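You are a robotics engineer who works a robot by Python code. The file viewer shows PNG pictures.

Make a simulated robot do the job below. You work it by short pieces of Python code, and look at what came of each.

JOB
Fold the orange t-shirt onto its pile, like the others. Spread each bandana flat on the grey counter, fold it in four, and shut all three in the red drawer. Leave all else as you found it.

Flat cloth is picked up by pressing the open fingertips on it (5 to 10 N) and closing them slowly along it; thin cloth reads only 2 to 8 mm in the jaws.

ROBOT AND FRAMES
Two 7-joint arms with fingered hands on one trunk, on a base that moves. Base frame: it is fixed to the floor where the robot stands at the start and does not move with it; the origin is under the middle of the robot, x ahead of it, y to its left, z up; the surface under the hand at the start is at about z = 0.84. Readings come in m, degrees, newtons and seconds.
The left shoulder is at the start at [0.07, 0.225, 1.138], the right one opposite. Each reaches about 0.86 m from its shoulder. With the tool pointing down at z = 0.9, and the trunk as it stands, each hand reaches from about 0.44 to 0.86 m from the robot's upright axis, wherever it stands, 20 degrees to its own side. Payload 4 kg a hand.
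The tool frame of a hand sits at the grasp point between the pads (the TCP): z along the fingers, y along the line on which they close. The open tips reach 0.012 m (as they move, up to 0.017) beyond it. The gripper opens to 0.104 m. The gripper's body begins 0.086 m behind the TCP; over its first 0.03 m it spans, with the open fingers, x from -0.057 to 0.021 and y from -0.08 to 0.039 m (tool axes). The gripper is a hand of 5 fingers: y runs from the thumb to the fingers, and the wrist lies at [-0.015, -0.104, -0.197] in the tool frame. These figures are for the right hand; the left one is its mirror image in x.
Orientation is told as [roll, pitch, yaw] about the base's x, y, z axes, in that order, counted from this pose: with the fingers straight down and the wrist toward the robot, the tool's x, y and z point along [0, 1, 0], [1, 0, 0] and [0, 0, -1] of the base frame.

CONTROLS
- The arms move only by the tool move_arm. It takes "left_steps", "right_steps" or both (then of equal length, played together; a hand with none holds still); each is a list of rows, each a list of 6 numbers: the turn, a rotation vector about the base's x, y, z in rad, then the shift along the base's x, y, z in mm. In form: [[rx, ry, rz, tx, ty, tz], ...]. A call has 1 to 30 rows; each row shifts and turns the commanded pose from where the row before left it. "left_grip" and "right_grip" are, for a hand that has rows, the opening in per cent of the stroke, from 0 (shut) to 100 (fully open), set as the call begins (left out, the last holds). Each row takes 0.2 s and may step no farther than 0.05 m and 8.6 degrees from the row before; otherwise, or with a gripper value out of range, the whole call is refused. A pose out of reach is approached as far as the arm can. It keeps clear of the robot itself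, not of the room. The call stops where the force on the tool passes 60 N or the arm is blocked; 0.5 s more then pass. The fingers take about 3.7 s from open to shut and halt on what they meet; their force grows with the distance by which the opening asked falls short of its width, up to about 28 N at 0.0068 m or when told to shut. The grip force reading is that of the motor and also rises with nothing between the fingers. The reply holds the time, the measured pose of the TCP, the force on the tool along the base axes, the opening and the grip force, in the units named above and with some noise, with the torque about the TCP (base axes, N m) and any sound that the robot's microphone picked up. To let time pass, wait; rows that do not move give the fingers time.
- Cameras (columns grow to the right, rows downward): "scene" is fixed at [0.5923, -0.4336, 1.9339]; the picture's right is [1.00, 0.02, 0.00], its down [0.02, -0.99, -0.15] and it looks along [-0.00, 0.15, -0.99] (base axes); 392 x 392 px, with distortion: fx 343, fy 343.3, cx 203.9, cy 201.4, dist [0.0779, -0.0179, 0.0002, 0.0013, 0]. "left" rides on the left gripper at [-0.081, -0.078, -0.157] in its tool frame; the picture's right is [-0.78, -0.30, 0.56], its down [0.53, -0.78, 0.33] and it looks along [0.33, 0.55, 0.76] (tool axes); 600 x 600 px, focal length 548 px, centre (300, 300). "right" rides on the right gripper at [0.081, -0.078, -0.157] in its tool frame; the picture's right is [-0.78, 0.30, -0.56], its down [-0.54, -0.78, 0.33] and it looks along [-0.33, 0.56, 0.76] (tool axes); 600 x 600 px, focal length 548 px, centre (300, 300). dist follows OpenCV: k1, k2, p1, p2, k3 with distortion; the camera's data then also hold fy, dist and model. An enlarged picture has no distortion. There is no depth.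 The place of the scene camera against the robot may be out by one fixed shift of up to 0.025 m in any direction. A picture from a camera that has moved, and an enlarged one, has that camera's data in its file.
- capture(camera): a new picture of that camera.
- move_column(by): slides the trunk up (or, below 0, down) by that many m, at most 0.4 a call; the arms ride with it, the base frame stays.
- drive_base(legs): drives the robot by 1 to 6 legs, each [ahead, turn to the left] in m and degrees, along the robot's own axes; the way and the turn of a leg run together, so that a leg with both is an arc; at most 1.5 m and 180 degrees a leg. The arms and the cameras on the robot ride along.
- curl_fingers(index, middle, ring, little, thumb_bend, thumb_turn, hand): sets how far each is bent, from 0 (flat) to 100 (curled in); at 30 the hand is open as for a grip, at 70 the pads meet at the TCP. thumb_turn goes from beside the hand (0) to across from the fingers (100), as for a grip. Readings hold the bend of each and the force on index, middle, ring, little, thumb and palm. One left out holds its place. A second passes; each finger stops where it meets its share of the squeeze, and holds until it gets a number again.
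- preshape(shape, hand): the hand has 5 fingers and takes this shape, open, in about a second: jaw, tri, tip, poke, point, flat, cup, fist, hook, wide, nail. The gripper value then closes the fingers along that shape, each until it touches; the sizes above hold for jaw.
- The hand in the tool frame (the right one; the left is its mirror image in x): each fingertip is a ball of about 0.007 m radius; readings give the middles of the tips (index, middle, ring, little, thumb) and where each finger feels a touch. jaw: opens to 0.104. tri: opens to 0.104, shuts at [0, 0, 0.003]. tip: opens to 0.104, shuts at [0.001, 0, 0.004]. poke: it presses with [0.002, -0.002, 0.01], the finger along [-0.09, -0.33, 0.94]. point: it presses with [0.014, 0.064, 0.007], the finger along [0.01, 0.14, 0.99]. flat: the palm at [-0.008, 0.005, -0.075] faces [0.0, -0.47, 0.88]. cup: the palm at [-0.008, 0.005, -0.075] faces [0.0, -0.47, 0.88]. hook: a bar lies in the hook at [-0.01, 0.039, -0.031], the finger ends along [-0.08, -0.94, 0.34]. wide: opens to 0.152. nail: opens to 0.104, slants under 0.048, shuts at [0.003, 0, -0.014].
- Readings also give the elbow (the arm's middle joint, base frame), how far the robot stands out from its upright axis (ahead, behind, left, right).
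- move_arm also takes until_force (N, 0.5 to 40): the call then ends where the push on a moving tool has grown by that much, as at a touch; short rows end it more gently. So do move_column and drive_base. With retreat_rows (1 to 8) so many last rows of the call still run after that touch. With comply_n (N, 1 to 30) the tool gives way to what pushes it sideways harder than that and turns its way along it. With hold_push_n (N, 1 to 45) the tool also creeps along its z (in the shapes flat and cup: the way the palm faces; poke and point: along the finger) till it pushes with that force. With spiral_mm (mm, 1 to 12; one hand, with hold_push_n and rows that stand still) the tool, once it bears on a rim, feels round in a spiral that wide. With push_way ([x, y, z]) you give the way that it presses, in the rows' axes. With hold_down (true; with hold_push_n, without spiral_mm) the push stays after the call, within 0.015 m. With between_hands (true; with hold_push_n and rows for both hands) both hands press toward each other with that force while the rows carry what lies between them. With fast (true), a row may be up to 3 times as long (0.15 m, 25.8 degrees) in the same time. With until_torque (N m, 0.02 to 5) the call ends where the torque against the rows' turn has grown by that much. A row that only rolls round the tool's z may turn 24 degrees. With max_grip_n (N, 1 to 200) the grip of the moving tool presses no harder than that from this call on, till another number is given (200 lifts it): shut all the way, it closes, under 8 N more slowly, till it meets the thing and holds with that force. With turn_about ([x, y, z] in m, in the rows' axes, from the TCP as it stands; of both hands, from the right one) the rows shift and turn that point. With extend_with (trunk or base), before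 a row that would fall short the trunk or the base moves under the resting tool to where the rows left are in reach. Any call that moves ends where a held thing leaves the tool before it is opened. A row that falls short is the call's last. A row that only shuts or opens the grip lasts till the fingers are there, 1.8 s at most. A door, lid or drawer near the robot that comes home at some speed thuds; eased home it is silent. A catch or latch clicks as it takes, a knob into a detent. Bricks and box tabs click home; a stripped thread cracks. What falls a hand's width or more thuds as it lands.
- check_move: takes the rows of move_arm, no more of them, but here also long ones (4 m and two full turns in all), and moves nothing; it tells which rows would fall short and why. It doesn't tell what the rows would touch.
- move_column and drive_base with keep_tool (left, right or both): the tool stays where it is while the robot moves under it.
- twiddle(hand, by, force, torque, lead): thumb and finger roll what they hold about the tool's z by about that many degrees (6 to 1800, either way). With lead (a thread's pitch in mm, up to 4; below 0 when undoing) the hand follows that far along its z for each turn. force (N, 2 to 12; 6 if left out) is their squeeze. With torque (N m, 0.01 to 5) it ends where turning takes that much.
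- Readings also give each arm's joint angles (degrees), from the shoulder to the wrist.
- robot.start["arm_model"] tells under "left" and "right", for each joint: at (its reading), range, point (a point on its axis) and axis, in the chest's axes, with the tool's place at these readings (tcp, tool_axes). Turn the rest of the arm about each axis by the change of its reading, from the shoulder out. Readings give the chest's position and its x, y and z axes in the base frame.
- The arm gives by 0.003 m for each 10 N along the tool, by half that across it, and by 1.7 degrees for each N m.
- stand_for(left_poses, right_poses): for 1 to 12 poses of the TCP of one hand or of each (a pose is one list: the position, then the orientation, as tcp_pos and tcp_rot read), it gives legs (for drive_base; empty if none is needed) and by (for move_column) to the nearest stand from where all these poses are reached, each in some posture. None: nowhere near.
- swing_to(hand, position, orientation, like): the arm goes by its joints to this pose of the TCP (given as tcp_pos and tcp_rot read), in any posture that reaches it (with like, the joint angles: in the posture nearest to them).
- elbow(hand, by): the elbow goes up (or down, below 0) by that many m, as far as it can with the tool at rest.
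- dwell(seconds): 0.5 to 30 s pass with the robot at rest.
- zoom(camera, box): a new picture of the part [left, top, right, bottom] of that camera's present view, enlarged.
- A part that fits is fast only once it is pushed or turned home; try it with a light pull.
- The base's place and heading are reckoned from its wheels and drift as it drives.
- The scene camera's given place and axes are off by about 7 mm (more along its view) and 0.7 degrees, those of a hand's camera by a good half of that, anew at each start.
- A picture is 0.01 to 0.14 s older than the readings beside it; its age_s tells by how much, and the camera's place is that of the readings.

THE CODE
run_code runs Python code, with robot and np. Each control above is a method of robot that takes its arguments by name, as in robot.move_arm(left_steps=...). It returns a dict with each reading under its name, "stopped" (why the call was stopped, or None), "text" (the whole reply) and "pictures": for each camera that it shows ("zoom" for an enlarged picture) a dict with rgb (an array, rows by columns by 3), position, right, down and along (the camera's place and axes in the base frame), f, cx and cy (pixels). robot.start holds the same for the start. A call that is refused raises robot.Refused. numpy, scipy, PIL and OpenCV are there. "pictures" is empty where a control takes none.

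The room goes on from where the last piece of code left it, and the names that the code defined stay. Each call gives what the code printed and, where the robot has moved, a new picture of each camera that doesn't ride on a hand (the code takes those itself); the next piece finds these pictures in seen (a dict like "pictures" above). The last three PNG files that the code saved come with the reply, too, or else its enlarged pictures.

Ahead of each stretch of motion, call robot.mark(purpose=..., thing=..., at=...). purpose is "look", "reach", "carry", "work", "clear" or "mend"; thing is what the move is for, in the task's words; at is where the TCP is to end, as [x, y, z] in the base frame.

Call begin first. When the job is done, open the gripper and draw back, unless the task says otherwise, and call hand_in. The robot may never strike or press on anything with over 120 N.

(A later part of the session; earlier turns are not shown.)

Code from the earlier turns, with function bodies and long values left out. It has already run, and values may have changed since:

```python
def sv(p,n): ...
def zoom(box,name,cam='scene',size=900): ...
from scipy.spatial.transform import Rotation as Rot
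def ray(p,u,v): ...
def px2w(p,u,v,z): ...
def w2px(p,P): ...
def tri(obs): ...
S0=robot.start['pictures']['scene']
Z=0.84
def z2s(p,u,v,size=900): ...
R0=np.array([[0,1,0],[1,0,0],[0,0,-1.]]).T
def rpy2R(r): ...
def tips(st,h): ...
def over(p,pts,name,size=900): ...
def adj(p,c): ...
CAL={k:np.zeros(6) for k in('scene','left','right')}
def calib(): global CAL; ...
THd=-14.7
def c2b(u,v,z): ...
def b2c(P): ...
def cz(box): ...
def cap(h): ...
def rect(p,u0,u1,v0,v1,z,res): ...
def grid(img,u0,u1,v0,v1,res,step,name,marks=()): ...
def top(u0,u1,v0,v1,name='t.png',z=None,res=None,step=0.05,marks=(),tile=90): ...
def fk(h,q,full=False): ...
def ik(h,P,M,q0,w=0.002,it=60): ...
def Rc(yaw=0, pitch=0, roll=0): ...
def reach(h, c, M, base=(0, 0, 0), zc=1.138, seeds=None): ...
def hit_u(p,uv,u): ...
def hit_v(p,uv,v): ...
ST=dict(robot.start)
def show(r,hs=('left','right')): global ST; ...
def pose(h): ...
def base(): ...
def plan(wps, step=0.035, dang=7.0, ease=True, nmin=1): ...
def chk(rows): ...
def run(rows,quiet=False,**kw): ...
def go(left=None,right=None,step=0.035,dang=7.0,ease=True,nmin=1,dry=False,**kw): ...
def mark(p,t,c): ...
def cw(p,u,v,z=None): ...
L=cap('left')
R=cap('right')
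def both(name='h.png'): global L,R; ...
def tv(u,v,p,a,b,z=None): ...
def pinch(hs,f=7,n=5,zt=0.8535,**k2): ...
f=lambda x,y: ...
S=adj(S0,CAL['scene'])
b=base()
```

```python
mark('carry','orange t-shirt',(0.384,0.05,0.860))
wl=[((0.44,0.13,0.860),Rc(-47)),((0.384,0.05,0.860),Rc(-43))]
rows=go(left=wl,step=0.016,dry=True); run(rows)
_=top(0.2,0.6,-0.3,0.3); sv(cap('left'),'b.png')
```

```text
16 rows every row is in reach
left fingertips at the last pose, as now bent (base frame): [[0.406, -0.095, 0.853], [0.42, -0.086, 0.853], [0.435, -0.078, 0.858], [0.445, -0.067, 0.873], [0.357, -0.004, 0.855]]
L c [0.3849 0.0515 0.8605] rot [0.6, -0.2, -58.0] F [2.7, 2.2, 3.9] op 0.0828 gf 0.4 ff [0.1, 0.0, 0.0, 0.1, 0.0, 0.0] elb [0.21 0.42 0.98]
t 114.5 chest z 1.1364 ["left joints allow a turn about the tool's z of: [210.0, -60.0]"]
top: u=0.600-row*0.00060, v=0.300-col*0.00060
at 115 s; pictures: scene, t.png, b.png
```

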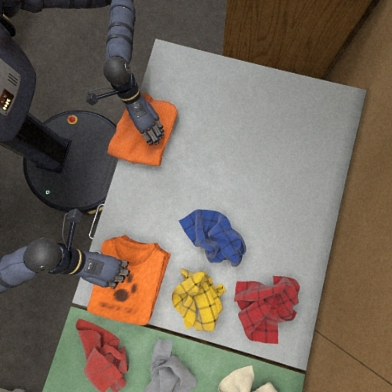

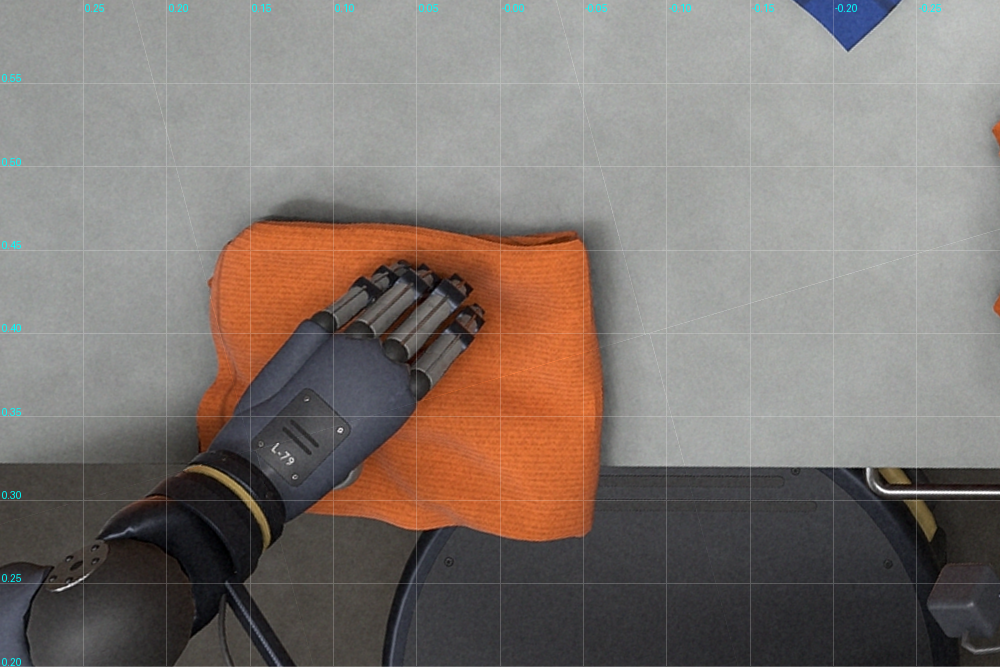

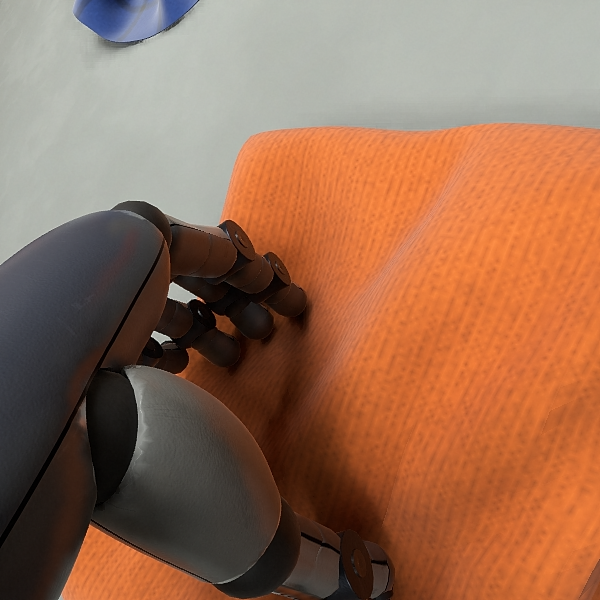

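```python
go(left=[((0.379,0.05,0.860),Rc(-37.5))],step=0.004,dang=2,ease=False)
mark('reach','orange t-shirt',(0.25,0.13,0.85))
go(left=[((0.379,0.052,0.885),Rc(-37.5)),((0.37,0.12,0.93),Rc(-25,12))],step=0.025,left_grip=60)
show(robot.drive_base(legs=[[-0.19,0]])); print(base())
_=top(0.1,0.6,-0.3,0.3); both()
```

```text
L c [0.3791 0.049  0.8603] rot [-0.5, -0.4, -52.3] F [3.0, -0.7, 4.9] op 0.083 gf 0.2 ff [0.1, 0.0, 0.0, 0.0, 0.0, 0.0] elb [0.21 0.41 0.97]
t 115.6 chest z 1.1364 ["left joints allow a turn about the tool's z of: [210.0, -50.0]"]
STOPPED: stopped in row 5 (left hand): the held thing left the tool; the commanded pose is now the measured one
L c [0.3753 0.0736 0.9089] rot [0.4, -5.1, -46.3] F [0.5, 0.5, -1.0] op 0.065 gf 0.0 ff [0.0, 0.0, 0.1, 0.1, 0.1, 0.0] elb [0.21 0.43 0.99]
t 116.8 chest z 1.1374 ["left joints allow a turn about the tool's z of: [220.0, -40.0]", 'stopped in row 5 (left hand): the held thing left the tool; the commanded pose is now the measured one']
L c [0.1864 0.0729 0.9077] rot [0.3, -4.8, -46.3] F [0.7, 1.5, -0.4] op 0.0634 gf 0.0 ff [0.1, 0.0, 0.0, 0.0, 0.0, 0.1] elb [0.02 0.43 0.99]
R c [ 0.261  -0.3706  0.9885] rot [0.1, 0.2, -19.1] F [0.4, 1.4, -1.4] op 0.0278 gf 0.1 ff [0.0, 0.0, 0.0, 0.0, 0.0, 0.0] elb [-0.09 -0.54  1.09]
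t 118.5 chest z 1.1373 []
(np.float64(-0.2644), np.float64(-0.005), 0.1)
top: u=0.600-row*0.00060, v=0.300-col*0.00060
at 118 s; pictures: scene, t.png, h.png
```

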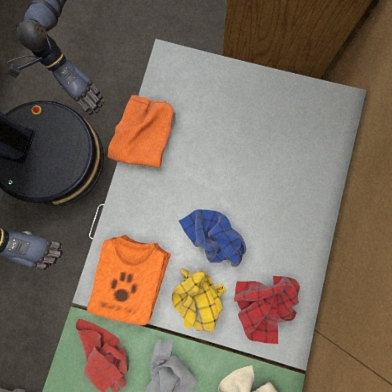

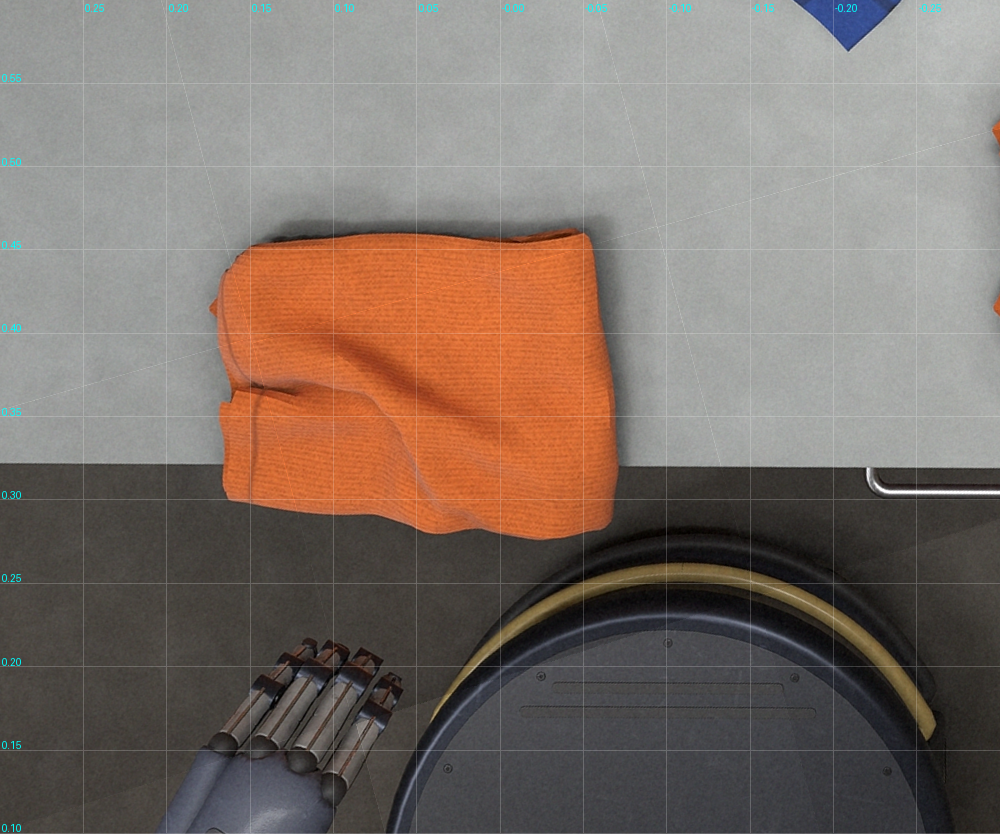

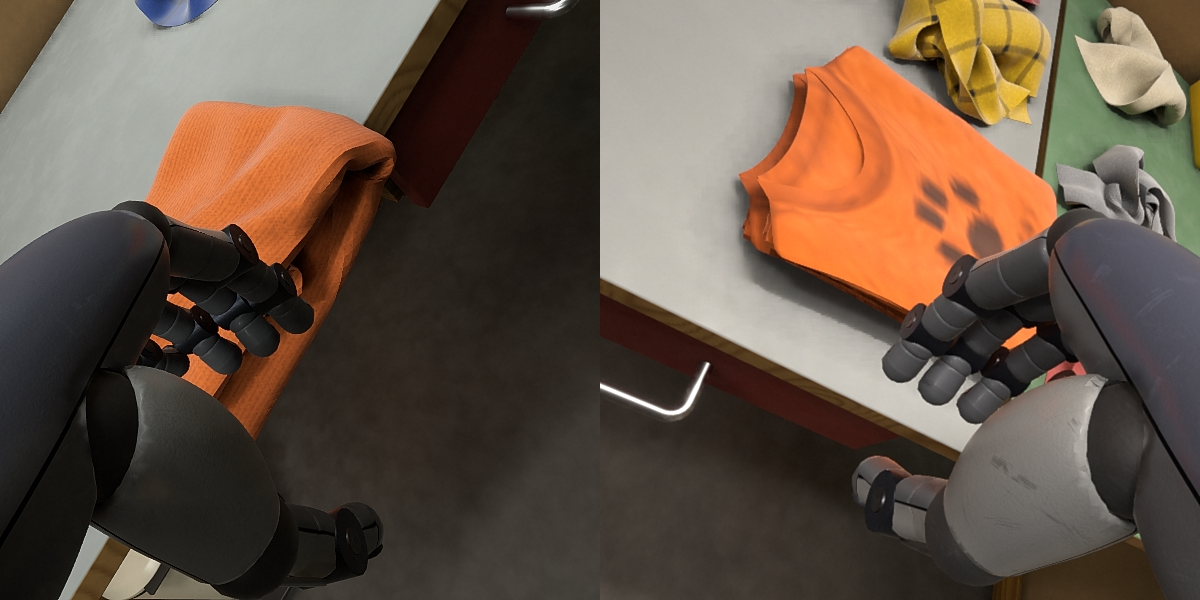

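```python
def Rp(pitch,roll=0,yaw=0):
    return (Rot.from_euler('z',THd+yaw,degrees=True)*Rot.from_euler('y',-pitch,degrees=True)*Rot.from_euler('x',roll,degrees=True)).as_matrix()@R0
wl=[((0.20,0.12,0.885),Rp(28,-8,-14)),((0.24,0.138,0.846),Rp(55,-14))]
wr=[((0.225,-0.18,0.91),Rp(28,7)),((0.24,-0.035,0.846),Rp(55,14))]
rows=go(left=wl,right=wr,dry=True,dang=6); run(rows,left_grip=65,right_grip=65)
both(); _=top(0.1,0.6,-0.3,0.3)
```

```text
13 rows every row is in reach
left fingertips at the last pose, as now bent (base frame): [[0.287, 0.061, 0.877], [0.294, 0.076, 0.875], [0.3, 0.092, 0.875], [0.298, 0.111, 0.882], [0.246, 0.077, 0.813]]
right fingertips at the last pose, as now bent (base frame): [[0.236, -0.091, 0.862], [0.235, -0.108, 0.86], [0.231, -0.124, 0.86], [0.222, -0.141, 0.867], [0.212, -0.091, 0.828]]
L c [0.2378 0.1374 0.8473] rot [-14.1, -55.3, -14.6] F [2.7, 0.8, -2.5] op 0.0672 gf 0.1 ff [0.0, 0.1, 0.1, 0.0, 0.1, 0.1] elb [-0.18  0.44  0.89]
R c [ 0.2373 -0.0346  0.8466] rot [13.9, -55.0, -14.8] F [-2.1, -1.6, -1.2] op 0.0658 gf 0.1 ff [0.0, 0.0, 0.0, 0.0, 0.1, 0.0] elb [-0.08 -0.39  0.87]
t 121.5 chest z 1.1367 ["left joints allow a turn about the tool's z of: [120.0, -100.0]", "right joints allow a turn about the tool's z of: [90.0, -140.0]"]
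top: u=0.600-row*0.00060, v=0.300-col*0.00060
at 121 s; pictures: scene, h.png, t.png
```

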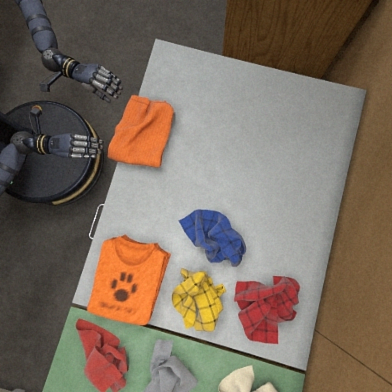

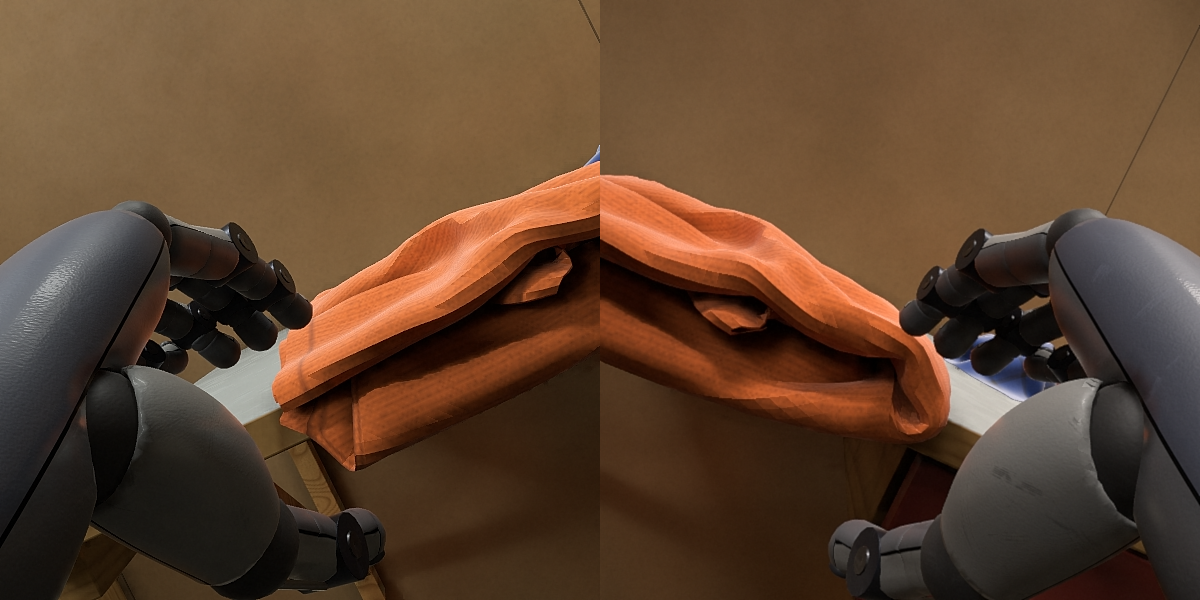

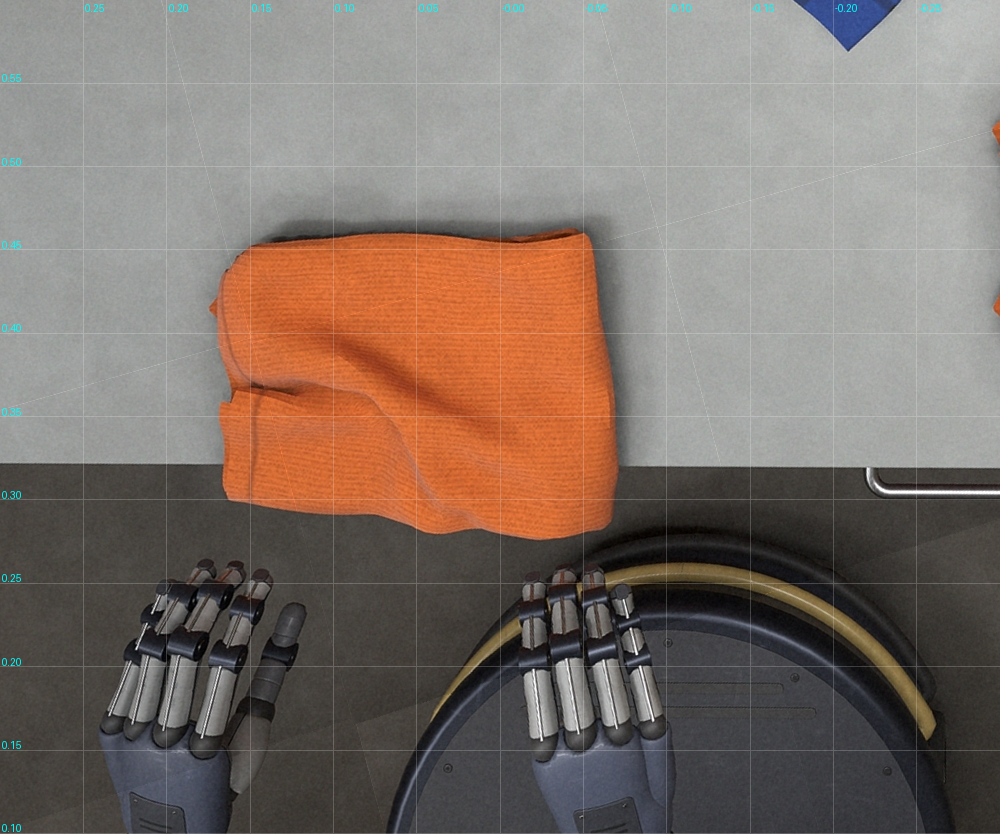

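```python
f=lambda x,y:(0.6-y*0.0006,0.3-x*0.0006)
print('hem corner',tv(*f(230,500),L,282,406))
print('fold corner',tv(*f(607,527),R,335,420),tv(*f(560,539),R,295,350))
def at_u(p,x,y,u): return hit_u(p,(x,y),u).round(4)
for u in (0.29,0.30,0.31): print(u,'shoulder',at_u(L,352,470,u),'low',at_u(L,500,404,u),'Rlow',at_u(R,300,443,u),'Rtop',at_u(R,280,305,u),'Ltop',at_u(L,400,300,u))
print('counter edge',at_u(L,260,417,0.321),at_u(R,380,432,0.321))
def proj_top(P):
    S=adj(S0,CAL['scene']); s=w2px(S,P); return b2c(px2w(S,*s,Z))[:2]
for h in('left','right'): print([proj_top(p).round(4) for p in tips(ST,h)])
print('seen L idx',f(260,580),'mid',f(233,572),'thumb',f(293,615),'R idx',f(533,583),'mid',f(565,577))
```

```text
hem corner (array([0.3005, 0.1618, 0.8418]), 0.0005)
fold corner (array([ 0.2847, -0.0619,  0.8405]), 0.0025) (array([ 0.2846, -0.0351,  0.8599]), 0.0053)
0.29 shoulder [0.29   0.1441 0.8051] low [0.29   0.0745 0.8055] Rlow [ 0.29   -0.0513  0.8241] Rtop [ 0.29   -0.0161  0.875 ] Ltop [0.29   0.0925 0.8634]
0.3 shoulder [0.3    0.1461 0.8017] low [0.3    0.0735 0.8021] Rlow [ 0.3    -0.0539  0.8216] Rtop [ 0.3    -0.0172  0.8747] Ltop [0.3    0.0923 0.8625]
0.31 shoulder [0.31   0.1481 0.7984] low [0.31   0.0726 0.7988] Rlow [ 0.31   -0.0565  0.8191] Rtop [ 0.31   -0.0183  0.8743] Ltop [0.31   0.0922 0.8616]
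counter edge [0.321  0.1806 0.8381] [ 0.321  -0.0943  0.8382]
[array([0.248 , 0.1456]), array([0.2525, 0.1625]), array([0.2536, 0.1795]), array([0.2432, 0.2017]), array([0.2281, 0.1266])]
[array([ 0.2479, -0.0187]), array([ 0.252 , -0.0368]), array([ 0.2522, -0.0535]), array([ 0.2432, -0.0706]), array([ 0.2285, -0.0406])]
seen L idx (0.252, 0.144) mid (0.25680000000000003, 0.1602) thumb (0.23099999999999998, 0.1242) R idx (0.25020000000000003, -0.019799999999999984) mid (0.2538, -0.03899999999999998)
at 121 s; pictures: none, as the robot has not moved
```

```python
def tcp_for(h,tip,M,idx=4,op=None):
    # TCP (counter frame) that puts a fingertip at tip; op: opening in percent
    half=0.0075+0.052*op/100
    t=np.array([0,-half,0.003]) if idx==4 else np.array([0.0025*(1 if h=='left' else -1),half,0.004])
    return np.array(tip)-b2c(M@t)
Ml,Mr=Rp(75,-14),Rp(75,14)
wl=[(tcp_for('left',(0.283,0.127,0.783),Ml,4,100),Ml)]
wr=[(tcp_for('right',(0.283,-0.033,0.795),Mr,4,100),Mr)]
print(wl[0][0],wr[0][0])
go(left=wl,right=wr,step=0.012,dang=4,left_grip=100,right_grip=100)
L0,R0p=L,R
both()
print([b2c(p).round(4) for h in('left','right') for p in tips(ST,h)])
```

```text
[0.29558803 0.12772577 0.84122598] [ 0.29558803 -0.03372577  0.85322598]
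L c [0.296  0.1279 0.8409] rot [-14.1, -75.0, -14.5] F [2.4, 0.9, -1.0] op 0.0972 gf 0.0 ff [0.1, 0.0, 0.0, 0.0, 0.0, 0.1] elb [-0.13  0.39  0.86]
R c [ 0.2963 -0.0343  0.8544] rot [14.1, -75.2, -14.6] F [-4.2, -0.9, -1.1] op 0.1027 gf 0.1 ff [0.0, 0.1, 0.0, 0.0, 0.0, 0.0] elb [-0.06 -0.36  0.87]
t 123.5 chest z 1.1367 ["left joints allow a turn about the tool's z of: [280.0, -120.0]", "right joints allow a turn about the tool's z of: [110.0, -290.0]"]
[array([0.3131, 0.1215, 0.8972]), array([0.3178, 0.138 , 0.8961]), array([0.3179, 0.1553, 0.8972]), array([0.303 , 0.1736, 0.8949]), array([0.2825, 0.1265, 0.7846]), array([ 0.3125, -0.0275,  0.9098]), array([ 0.318 , -0.0434,  0.9105]), array([ 0.3179, -0.0601,  0.9103]), array([ 0.3036, -0.0803,  0.9115]), array([ 0.2836, -0.0336,  0.7968])]
at 124 s; pictures: scene, h.png
```

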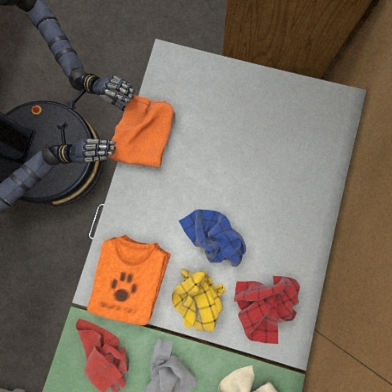

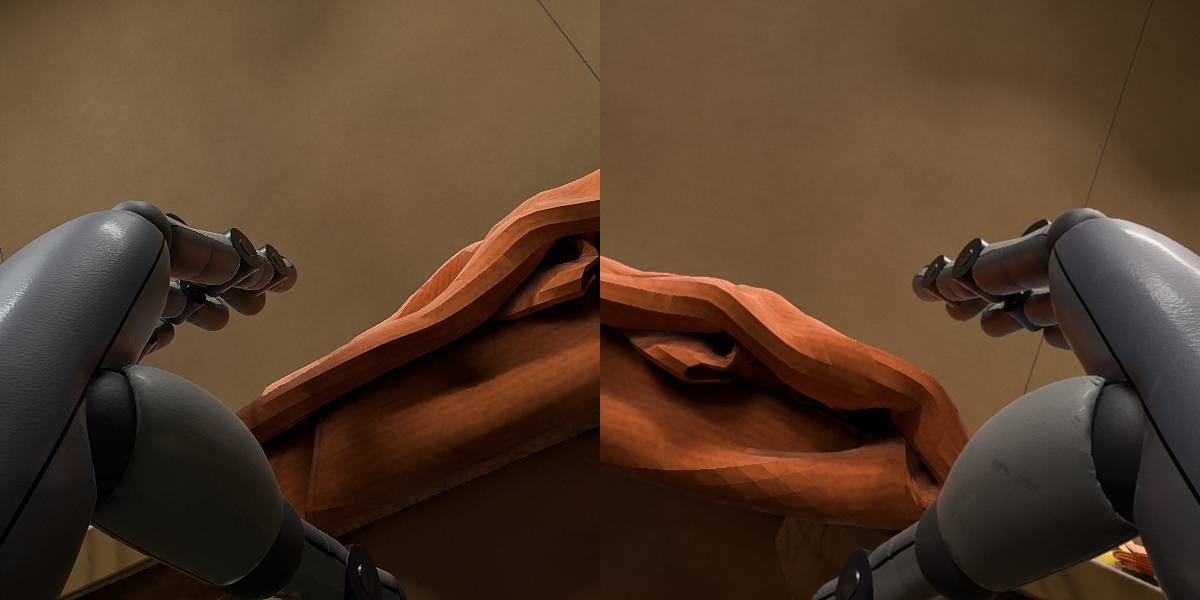

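```python
def t2(*obs):
    X,e=tri(list(obs)); return b2c(X).round(4),np.round(e,4)
print(t2((L0,353,455),(L,309,512)),t2((L0,354,402),(L,318,425)),t2((L0,354,470),(L,310,542)))
print('cuff',t2((L0,566,255),(L,585,250),(R0p,168,311),(R,133,350)))
print('R fold',t2((R0p,297,372),(R,305,447)),t2((R0p,305,443),(R,300,529)))
```

```text
(array([0.2911, 0.1405, 0.8108]), array([0.0005, 0.0005])) (array([0.285 , 0.1271, 0.8337]), array([0.0021, 0.0021])) (array([0.2968, 0.1448, 0.8024]), array([0.0002, 0.0002]))
cuff (array([0.2917, 0.0253, 0.8503]), array([0.0013, 0.0006, 0.0015, 0.0013]))
R fold (array([ 0.3219, -0.0437,  0.8472]), array([0.0016, 0.0016])) (array([ 0.3191, -0.0576,  0.8186]), array([0.0035, 0.0035]))
at 124 s; pictures: none, as the robot has not moved
```

```python
go(left=[(tcp_for('left',(0.3075,0.125,0.786),Ml,4,96),Ml)],right=[(tcp_for('right',(0.3065,-0.033,0.799),Mr,4,100),Mr)],step=0.009,ease=False)
print([b2c(tips(ST,h)[4]).round(4) for h in('left','right')])
Ml,Mr=Rp(64,-14),Rp(64,14)
go(left=[(tcp_for('left',(0.3075,0.125,0.834),Ml,4,32),Ml)],right=[(tcp_for('right',(0.3065,-0.033,0.836),Mr,4,32),Mr)],ease=False,nmin=13,left_grip=32,right_grip=32)
both()
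print([b2c(p).round(4) for h in('left','right') for p in tips(ST,h)])
_=top(0.1,0.6,-0.3,0.3)
```

```text
L c [0.3202 0.126  0.8417] rot [-14.2, -74.9, -14.4] F [1.3, 1.4, -1.5] op 0.0972 gf 0.0 ff [0.1, 0.0, 0.1, 0.0, 0.1, 0.1] elb [-0.12  0.39  0.86]
R c [ 0.3193 -0.0332  0.8566] rot [14.3, -75.1, -15.3] F [-0.9, -0.3, -2.1] op 0.1027 gf 0.1 ff [0.0, 0.0, 0.0, 0.0, 0.0, 0.1] elb [-0.04 -0.36  0.87]
t 126.6 chest z 1.1367 ["left joints allow a turn about the tool's z of: [280.0, -110.0]", "right joints allow a turn about the tool's z of: [110.0, -310.0]"]
[array([0.3066, 0.1246, 0.7854]), array([ 0.3064, -0.0322,  0.7991])]
L c [0.3146 0.1261 0.8583] rot [-13.3, -64.2, -15.4] F [3.1, 0.9, -1.6] op 0.0348 gf 0.2 ff [0.0, 0.0, 0.0, 0.0, 0.0, 0.0] elb [-0.14  0.39  0.86]
R c [ 0.3139 -0.0339  0.8592] rot [13.6, -64.2, -14.0] F [-1.9, -2.4, 0.0] op 0.0168 gf 0.2 ff [0.1, 0.0, 0.1, 0.1, 0.0, 0.1] elb [-0.05 -0.37  0.87]
t 129.7 chest z 1.1374 ["left joints allow a turn about the tool's z of: [140.0, -90.0]", "right joints allow a turn about the tool's z of: [90.0, -140.0]"]
[array([0.3275, 0.1189, 0.8792]), array([0.3302, 0.1358, 0.8761]), array([0.3306, 0.1532, 0.877 ]), array([0.3243, 0.17  , 0.8822]), array([0.3063, 0.1254, 0.8348]), array([ 0.322 , -0.0267,  0.8704]), array([ 0.3271, -0.0427,  0.8702]), array([ 0.3245, -0.0606,  0.8656]), array([ 0.3185, -0.079 ,  0.8707]), array([ 0.3095, -0.034 ,  0.843 ])]
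top: u=0.600-row*0.00060, v=0.300-col*0.00060
at 130 s; pictures: scene, h.png, t.png
```

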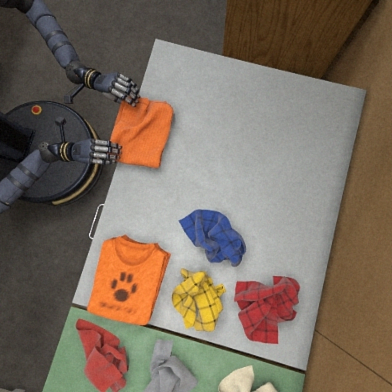

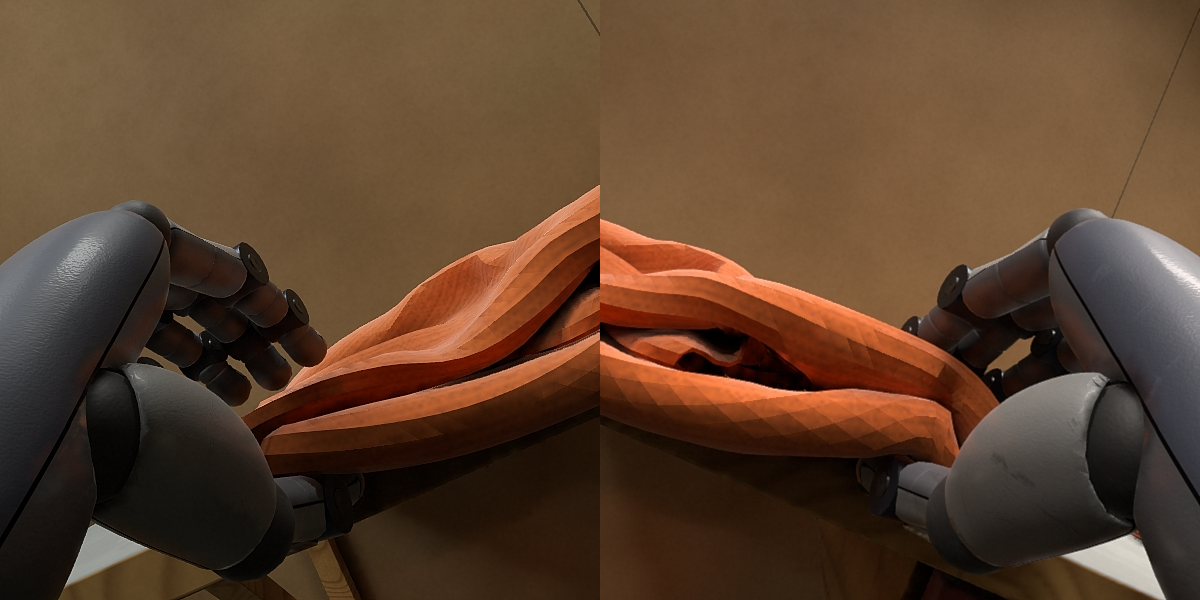

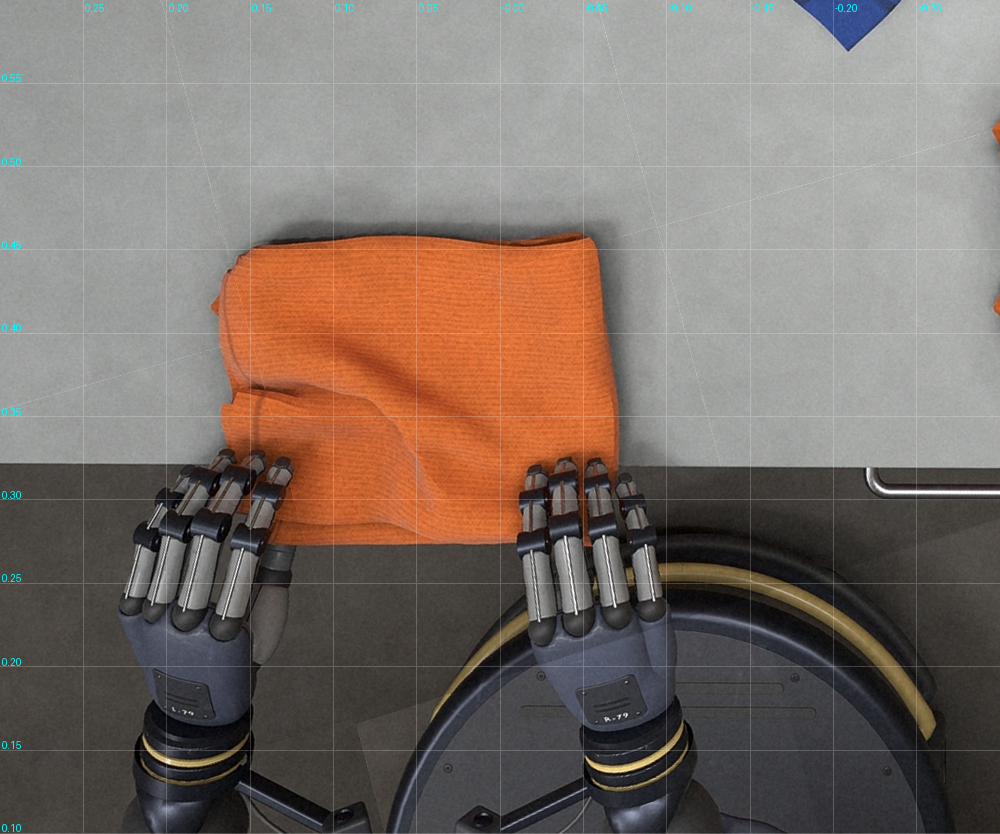

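```python
go(left=[((0.308,0.1255,0.852),Ml)],right=[((0.308,-0.0335,0.853),Mr)],ease=False,nmin=8,left_grip=0,right_grip=0)
mark('carry','orange t-shirt',(0.55,-0.35,0.93))
go(left=[((0.315,0.1255,0.90),Rp(52,-14))],right=[((0.315,-0.0335,0.90),Rp(52,14))],step=0.012,dang=3,ease=False)
both(); print(ST['left_fingertips'],ST['right_fingertips'])
_=top(0.1,0.6,-0.3,0.3)
```

```text
L c [0.308  0.1243 0.8537] rot [-13.6, -64.1, -15.1] F [5.1, -0.4, 2.7] op 0.0 gf 28.2 ff [0.0, 0.1, 0.1, 0.0, 0.1, 0.0] elb [-0.14  0.39  0.86]
R c [ 0.3076 -0.034   0.8536] rot [13.9, -63.8, -14.6] F [-0.1, -1.8, 1.8] op 0.0055 gf 22.6 ff [0.0, 0.0, 0.0, 0.1, 0.0, 0.0] elb [-0.05 -0.37  0.87]
t 131.8 chest z 1.1375 ["left joints allow a turn about the tool's z of: [290.0, -90.0]", "right joints allow a turn about the tool's z of: [90.0, -140.0]"]
L c [0.3149 0.1259 0.8972] rot [-14.2, -51.5, -14.6] F [2.8, 0.6, -2.1] op 0.0 gf 27.9 ff [0.0, 0.0, 0.0, 0.0, 0.1, 0.0] elb [-0.1   0.42  0.89]
R c [ 0.3156 -0.0326  0.8995] rot [14.3, -51.9, -15.3] F [-0.2, -1.8, 0.2] op 0.001 gf 12.6 ff [0.0, 0.0, 0.0, 0.1, 0.0, 0.0] elb [-0.03 -0.37  0.89]
t 133.3 chest z 1.1374 ["left joints allow a turn about the tool's z of: [310.0, -90.0]", "right joints allow a turn about the tool's z of: [80.0, -330.0]"]
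[[-0.007, 0.0042, 0.0042], [0.0142, 0.0032, 0.0064], [0.0267, -0.0014, -0.0014], [0.0428, 0.0013, -0.012], [0.0, -0.0121, 0.0031]] [[0.0056, 0.0083, 0.0049], [-0.0109, 0.0074, 0.0038], [-0.027, 0.0011, -0.0007], [-0.0426, 0.003, -0.0123], [-0.0002, -0.0105, 0.0028]]
top: u=0.600-row*0.00060, v=0.300-col*0.00060
at 133 s; pictures: scene, h.png, t.png
```

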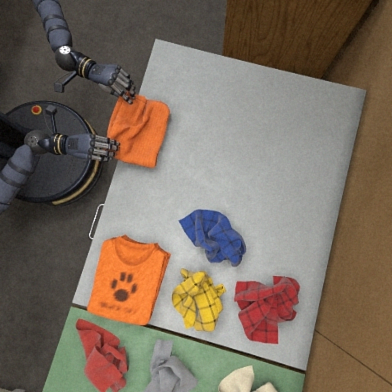

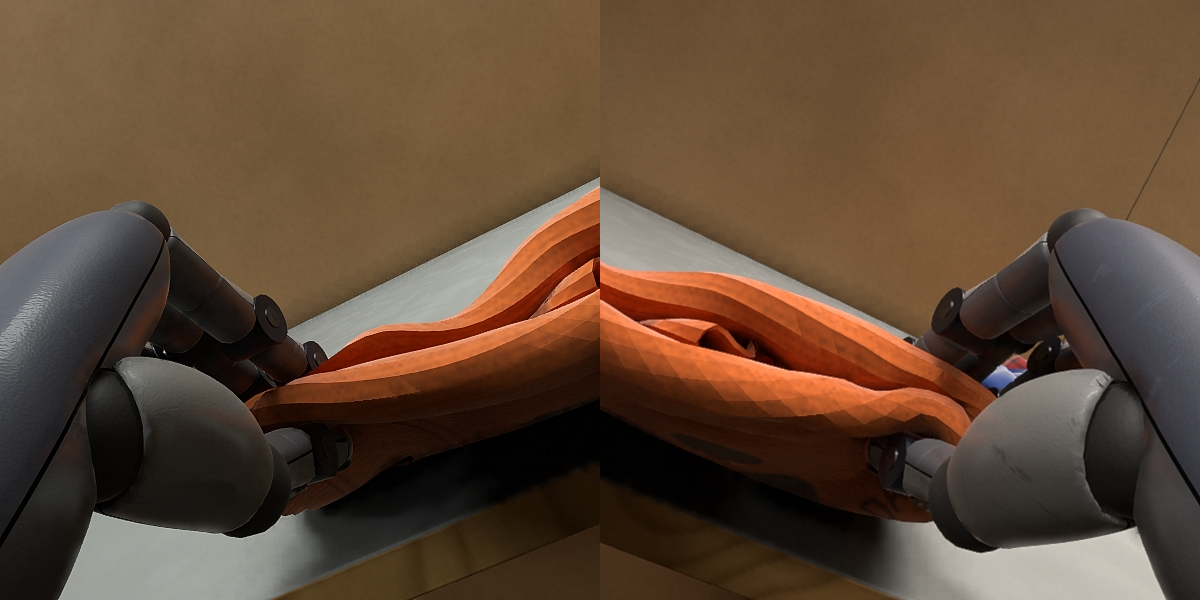

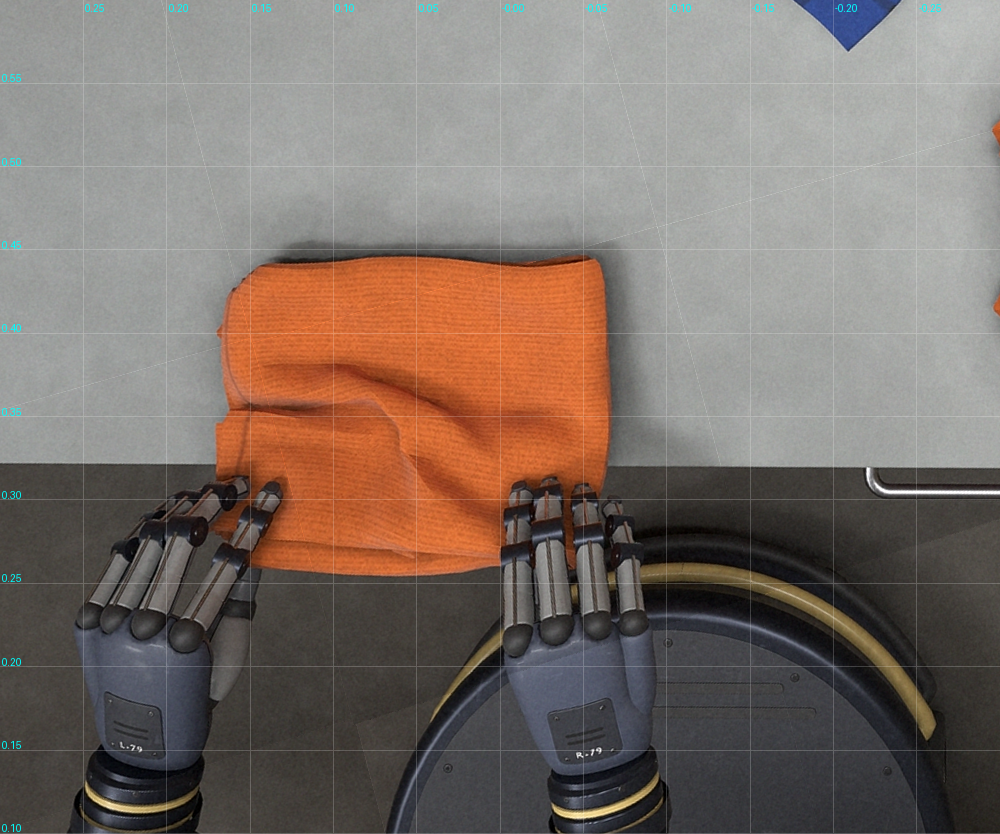

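```python
wl=[((0.35,0.115,0.97),Rp(32,-14)),((0.365,0.085,1.04),Rp(16,-14)),((0.335,0.05,1.085),Rp(10,-14))]
wr=[((0.35,-0.044,0.97),Rp(32,14)),((0.365,-0.074,1.04),Rp(16,14)),((0.335,-0.109,1.085),Rp(10,14))]
rows=go(left=wl,right=wr,step=0.02,dang=4,dry=True); run(rows)
both()
```

```text
15 rows every row is in reach
left fingertips at the last pose, as now bent (base frame): [[0.34, -0.045, 1.084], [0.344, -0.025, 1.078], [0.342, -0.01, 1.08], [0.348, 0.007, 1.087], [0.325, -0.034, 1.08]]
right fingertips at the last pose, as now bent (base frame): [[0.306, -0.186, 1.083], [0.302, -0.202, 1.08], [0.292, -0.217, 1.08], [0.288, -0.234, 1.087], [0.287, -0.187, 1.08]]
L c [0.3347 0.0507 1.0861] rot [-14.1, -10.3, -14.6] F [1.4, 1.8, -1.3] op 0.0 gf 27.8 ff [0.0, 0.1, 0.0, 0.0, 0.0, 0.0] elb [0.11 0.34 1.06]
R c [ 0.3354 -0.1097  1.085 ] rot [13.9, -9.7, -14.3] F [1.8, -1.6, -0.6] op 0.001 gf 12.0 ff [0.0, 0.0, 0.0, 0.0, 0.0, 0.0] elb [ 0.09 -0.38  1.05]
t 136.9 chest z 1.1372 ["left joints allow a turn about the tool's z of: [200.0, -150.0]", "right joints allow a turn about the tool's z of: [150.0, -200.0]"]
at 137 s; pictures: scene, h.png
```

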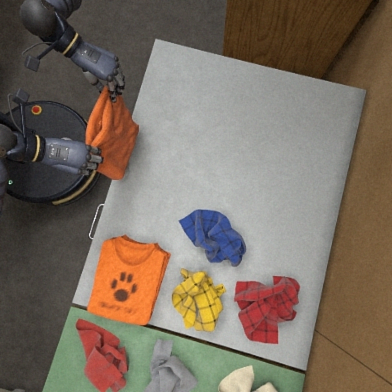

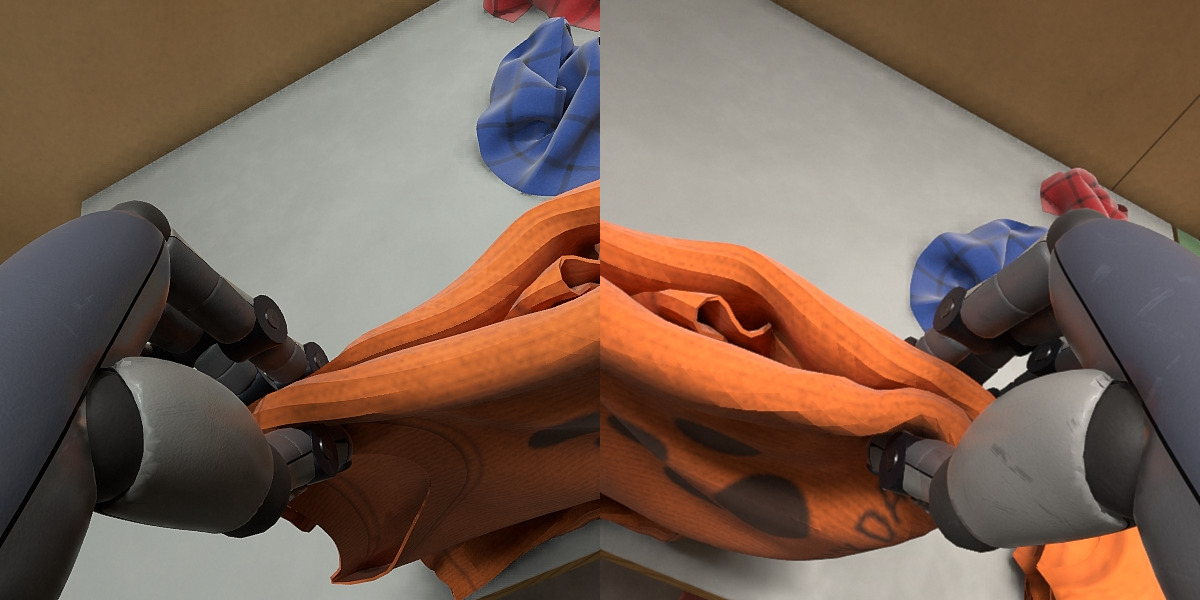

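```python
show(robot.drive_base(legs=[[0,-57],[0.40,0],[0,57]])); print(base())
both(); _=top(0.25,0.75,-0.7,-0.1)
for h in('left','right'): print([proj_top(p).round(4) for p in tips(ST,h)])
```

```text
L c [ 0.5604 -0.293   1.0852] rot [-14.0, -10.2, -14.6] F [2.6, 1.6, -0.2] op 0.0 gf 28.4 ff [0.0, 0.1, 0.0, 0.0, 0.0, 0.1] elb [ 0.34 -0.01  1.06]
R c [ 0.56   -0.4523  1.0846] rot [14.0, -9.9, -15.2] F [2.4, -2.2, -0.4] op 0.001 gf 12.2 ff [0.0, 0.0, 0.1, 0.1, 0.1, 0.1] elb [ 0.31 -0.72  1.05]
t 145.3 chest z 1.1372 []
(np.float64(-0.0354), np.float64(-0.3436), -0.2)
top: u=0.750-row*0.00060, v=-0.100-col*0.00060
[array([ 0.5331, -0.3062]), array([ 0.532 , -0.2811]), array([ 0.5234, -0.2619]), array([ 0.5272, -0.2392]), array([ 0.5141, -0.2978])]
[array([ 0.537 , -0.4926]), array([ 0.5368, -0.5121]), array([ 0.529 , -0.5326]), array([ 0.5284, -0.5577]), array([ 0.5141, -0.4984])]
at 146 s; pictures: scene, h.png, t.png
```

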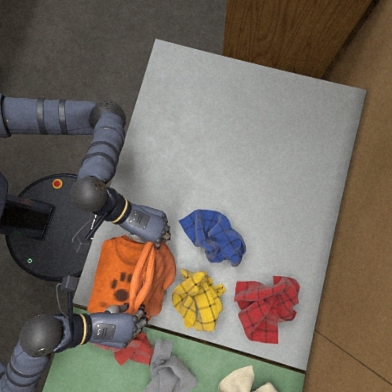

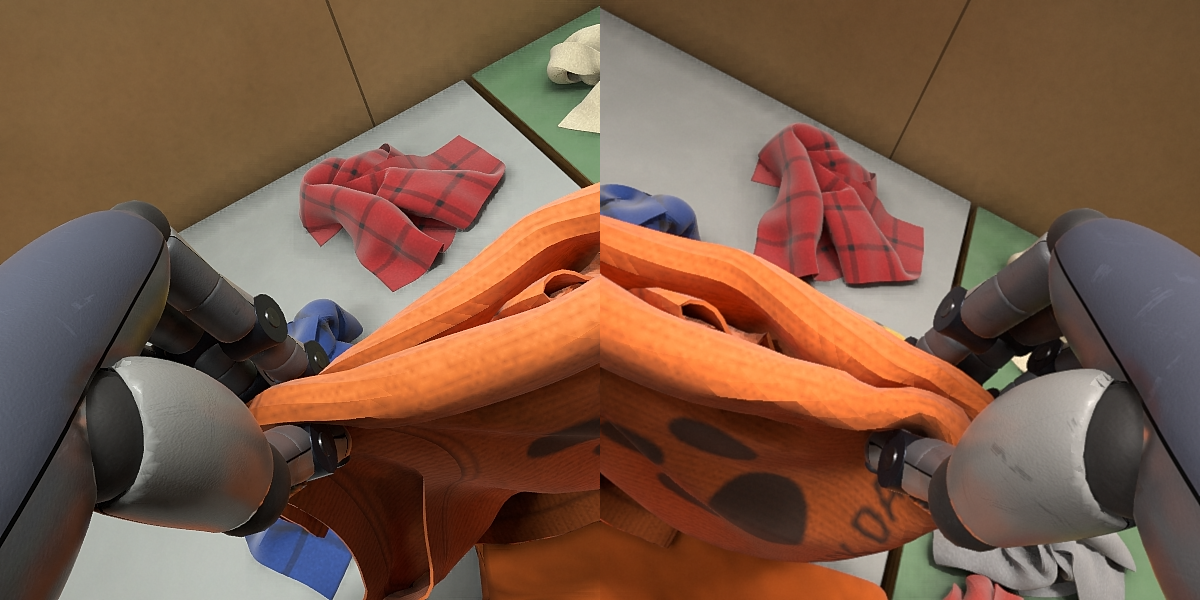

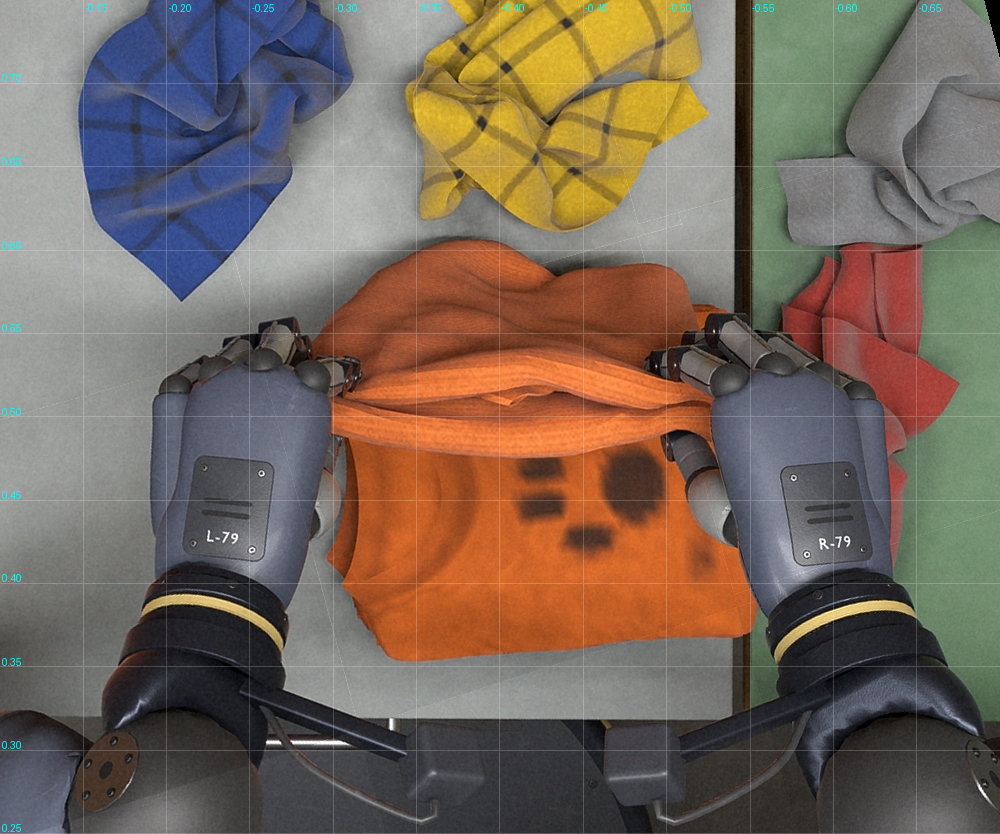

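```python
DR=np.zeros(3)  # world = Rz(DR[2])*reported + DR[:2] (base-frame axes)
def Rd(): return Rot.from_euler('z',DR[2]).as_matrix()
def r2w(P): return np.asarray(P)@Rd().T+np.r_[DR[:2],0]
def w2r(P): return (np.asarray(P)-np.r_[DR[:2],0])@Rd()
def pose(h): return b2c(r2w(ST[h+'_tcp_pos'])), Rd()@rpy2R(ST[h+'_tcp_rot'])
def tips(st,h): return r2w(np.array(st[h+'_tcp_pos'])+np.array(st[h+'_fingertips'])@rpy2R(st[h+'_tcp_rot']).T)
def ctips(h): return np.array([b2c(p) for p in tips(ST,h)]).round(4)
def base():
    x,y,hd=ST['robot x, y, heading']; c=b2c(r2w([x,y,0])); return float(round(c[0],4)),float(round(c[1],4)),float(round(hd+np.degrees(DR[2])-THd,2))
def towo(p):
    q=dict(p); q['position']=r2w(p['position'])
    for k in('right','down','along'): q[k]=Rd()@p[k]
    return q
def cap(h): return towo(adj(robot.capture(camera=h)['pictures'][h],CAL[h]))
def hz(h,box): return towo(adj(robot.zoom(camera=h,box=box)['pictures']['zoom'],CAL[h]))
_plan=plan
def plan(*a,**k):
    out=_plan(*a,**k); M=Rd().T
    return {key:[[float(x) for x in np.r_[M@r[:3],M@r[3:]]] for r in v] for key,v in out.items()}
def mark(p,t,c): robot.mark(purpose=p,thing=t,at=[float(x) for x in w2r(c2b(*c))])
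def show(r,hs=('left','right')):
    ST.update({k:v for k,v in r.items() if k!='pictures'})
    if r.get('stopped'): print('STOPPED:',r['stopped'])
    for h in hs:
        print(h[0].upper(),'c',pose(h)[0].round(4),'rot',ST[h+'_tcp_rot'],'F',ST[h+'_ft_force'],'op',ST[h+'_opening'],'gf',ST[h+'_grip_force'],'elb',b2c(r2w(ST[h+'_elbow'])).round(2))
    known=set(robot.start.keys())
    extra=[l for l in r['text'].split('\n') if l.split(':')[0] not in known and 'allow a turn' not in l and 'mean force' not in l]
    print('  t',ST['clock'],'chest z',ST['chest position'][2],extra)
    return r
def shift(du,dv,dth=0,about=(0.6,-0.2)):
    # the robot really stands (du,dv,dth) off from what the present correction says
    global DR
    A=c2b(about[0],about[1],0); Rr=Rot.from_euler('z',dth,degrees=True).as_matrix()
    t=Rr@(np.r_[DR[:2],0]-A)+A+c2b(du,dv,0); DR=np.r_[t[:2],DR[2]+np.radians(dth)]
print(cw(L,465,80,Z),cw(R,372,200,Z),'true 1.059,-0.543'); print(cw(L,393,291),'true .799,-.346',cw(L,459,136),cw(R,324,227),'true .964,-.493')
b=base()
for zc in(1.2,1.3,1.38):
  for c,p in [((0.41,1.04),-15),((0.47,0.99),-28),((0.53,0.925),-40)]:
    print(zc,c,p,'L',*reach('left',(c[0],-0.346,c[1]),Rp(p,-14),b,zc,[ST['left_joint angles']]),'R',*reach('right',(c[0],-0.505,c[1]),Rp(p,14),b,zc,[ST['right_joint angles']]))
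```

```text
[ 1.0626 -0.5343  0.84  ] [ 1.0713 -0.5374  0.84  ] true 1.059,-0.543
[ 0.8025 -0.3397  0.843 ] true .799,-.346 [ 0.966  -0.4825  0.843 ] [ 0.9693 -0.4864  0.843 ] true .964,-.493
1.2 (0.41, 1.04) -15 L 0.0 [  62.   17.  -50.  118.   53. -113.   81.] [ 0.32 -0.04  1.06] R 0.0001 [  53.   43.  -34.  126.   66. -107.   65.] [ 0.24 -0.79  1.06]
1.2 (0.47, 0.99) -28 L 0.0 [  60.   14.  -49.   95.   56. -107.   68.] [ 0.32 -0.06  1.05] R 0.0002 [  56.   36.  -41.  102.   66. -105.   55.] [ 0.27 -0.76  1.06]
1.2 (0.53, 0.925) -40 L 0.0 [  63.    7.  -51.   64.   59. -100.   53.] [ 0.34 -0.09  1.06] R 0.0 [  60.   27.  -47.   72.   66. -102.   41.] [ 0.3  -0.7   1.06]
1.3 (0.41, 1.04) -15 L 0.0002 [  49.   20.  -56.  118.   41. -102.   77.] [ 0.28 -0.02  1.1 ] R 0.0 [ 40.  47. -40. 126.  54. -92.  62.] [ 0.19 -0.8   1.13]
1.3 (0.47, 0.99) -28 L 0.0 [ 51.  16. -54.  93.  49. -96.  64.] [ 0.29 -0.04  1.11] R 0.0 [ 46.  38. -45. 100.  59. -93.  51.] [ 0.24 -0.76  1.12]
1.3 (0.53, 0.925) -40 L 0.0 [ 57.   6. -54.  56.  55. -89.  47.] [ 0.32 -0.1   1.13] R 0.0 [ 53.  25. -50.  65.  62. -91.  36.] [ 0.29 -0.69  1.13]
1.38 (0.41, 1.04) -15 L 0.0 [ 42.  23. -61. 113.  33. -91.  75.] [ 0.25 -0.01  1.15] R 0.0002 [ 31.  48. -45. 121.  45. -80.  60.] [ 0.17 -0.8   1.19]
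1.38 (0.47, 0.99) -28 L 0.0 [ 46.  16. -57.  87.  45. -86.  61.] [ 0.27 -0.04  1.16] R 0.0001 [ 40.  37. -48.  94.  54. -83.  48.] [ 0.22 -0.75  1.18]
1.38 (0.53, 0.925) -40 L 0.0001 [ 54.   1. -56.  42.  54. -78.  40.] [ 0.31 -0.13  1.19] R 0.0 [ 50.  20. -52.  53.  60. -81.  30.] [ 0.28 -0.67  1.19]
at 146 s; pictures: none, as the robot has not moved
```

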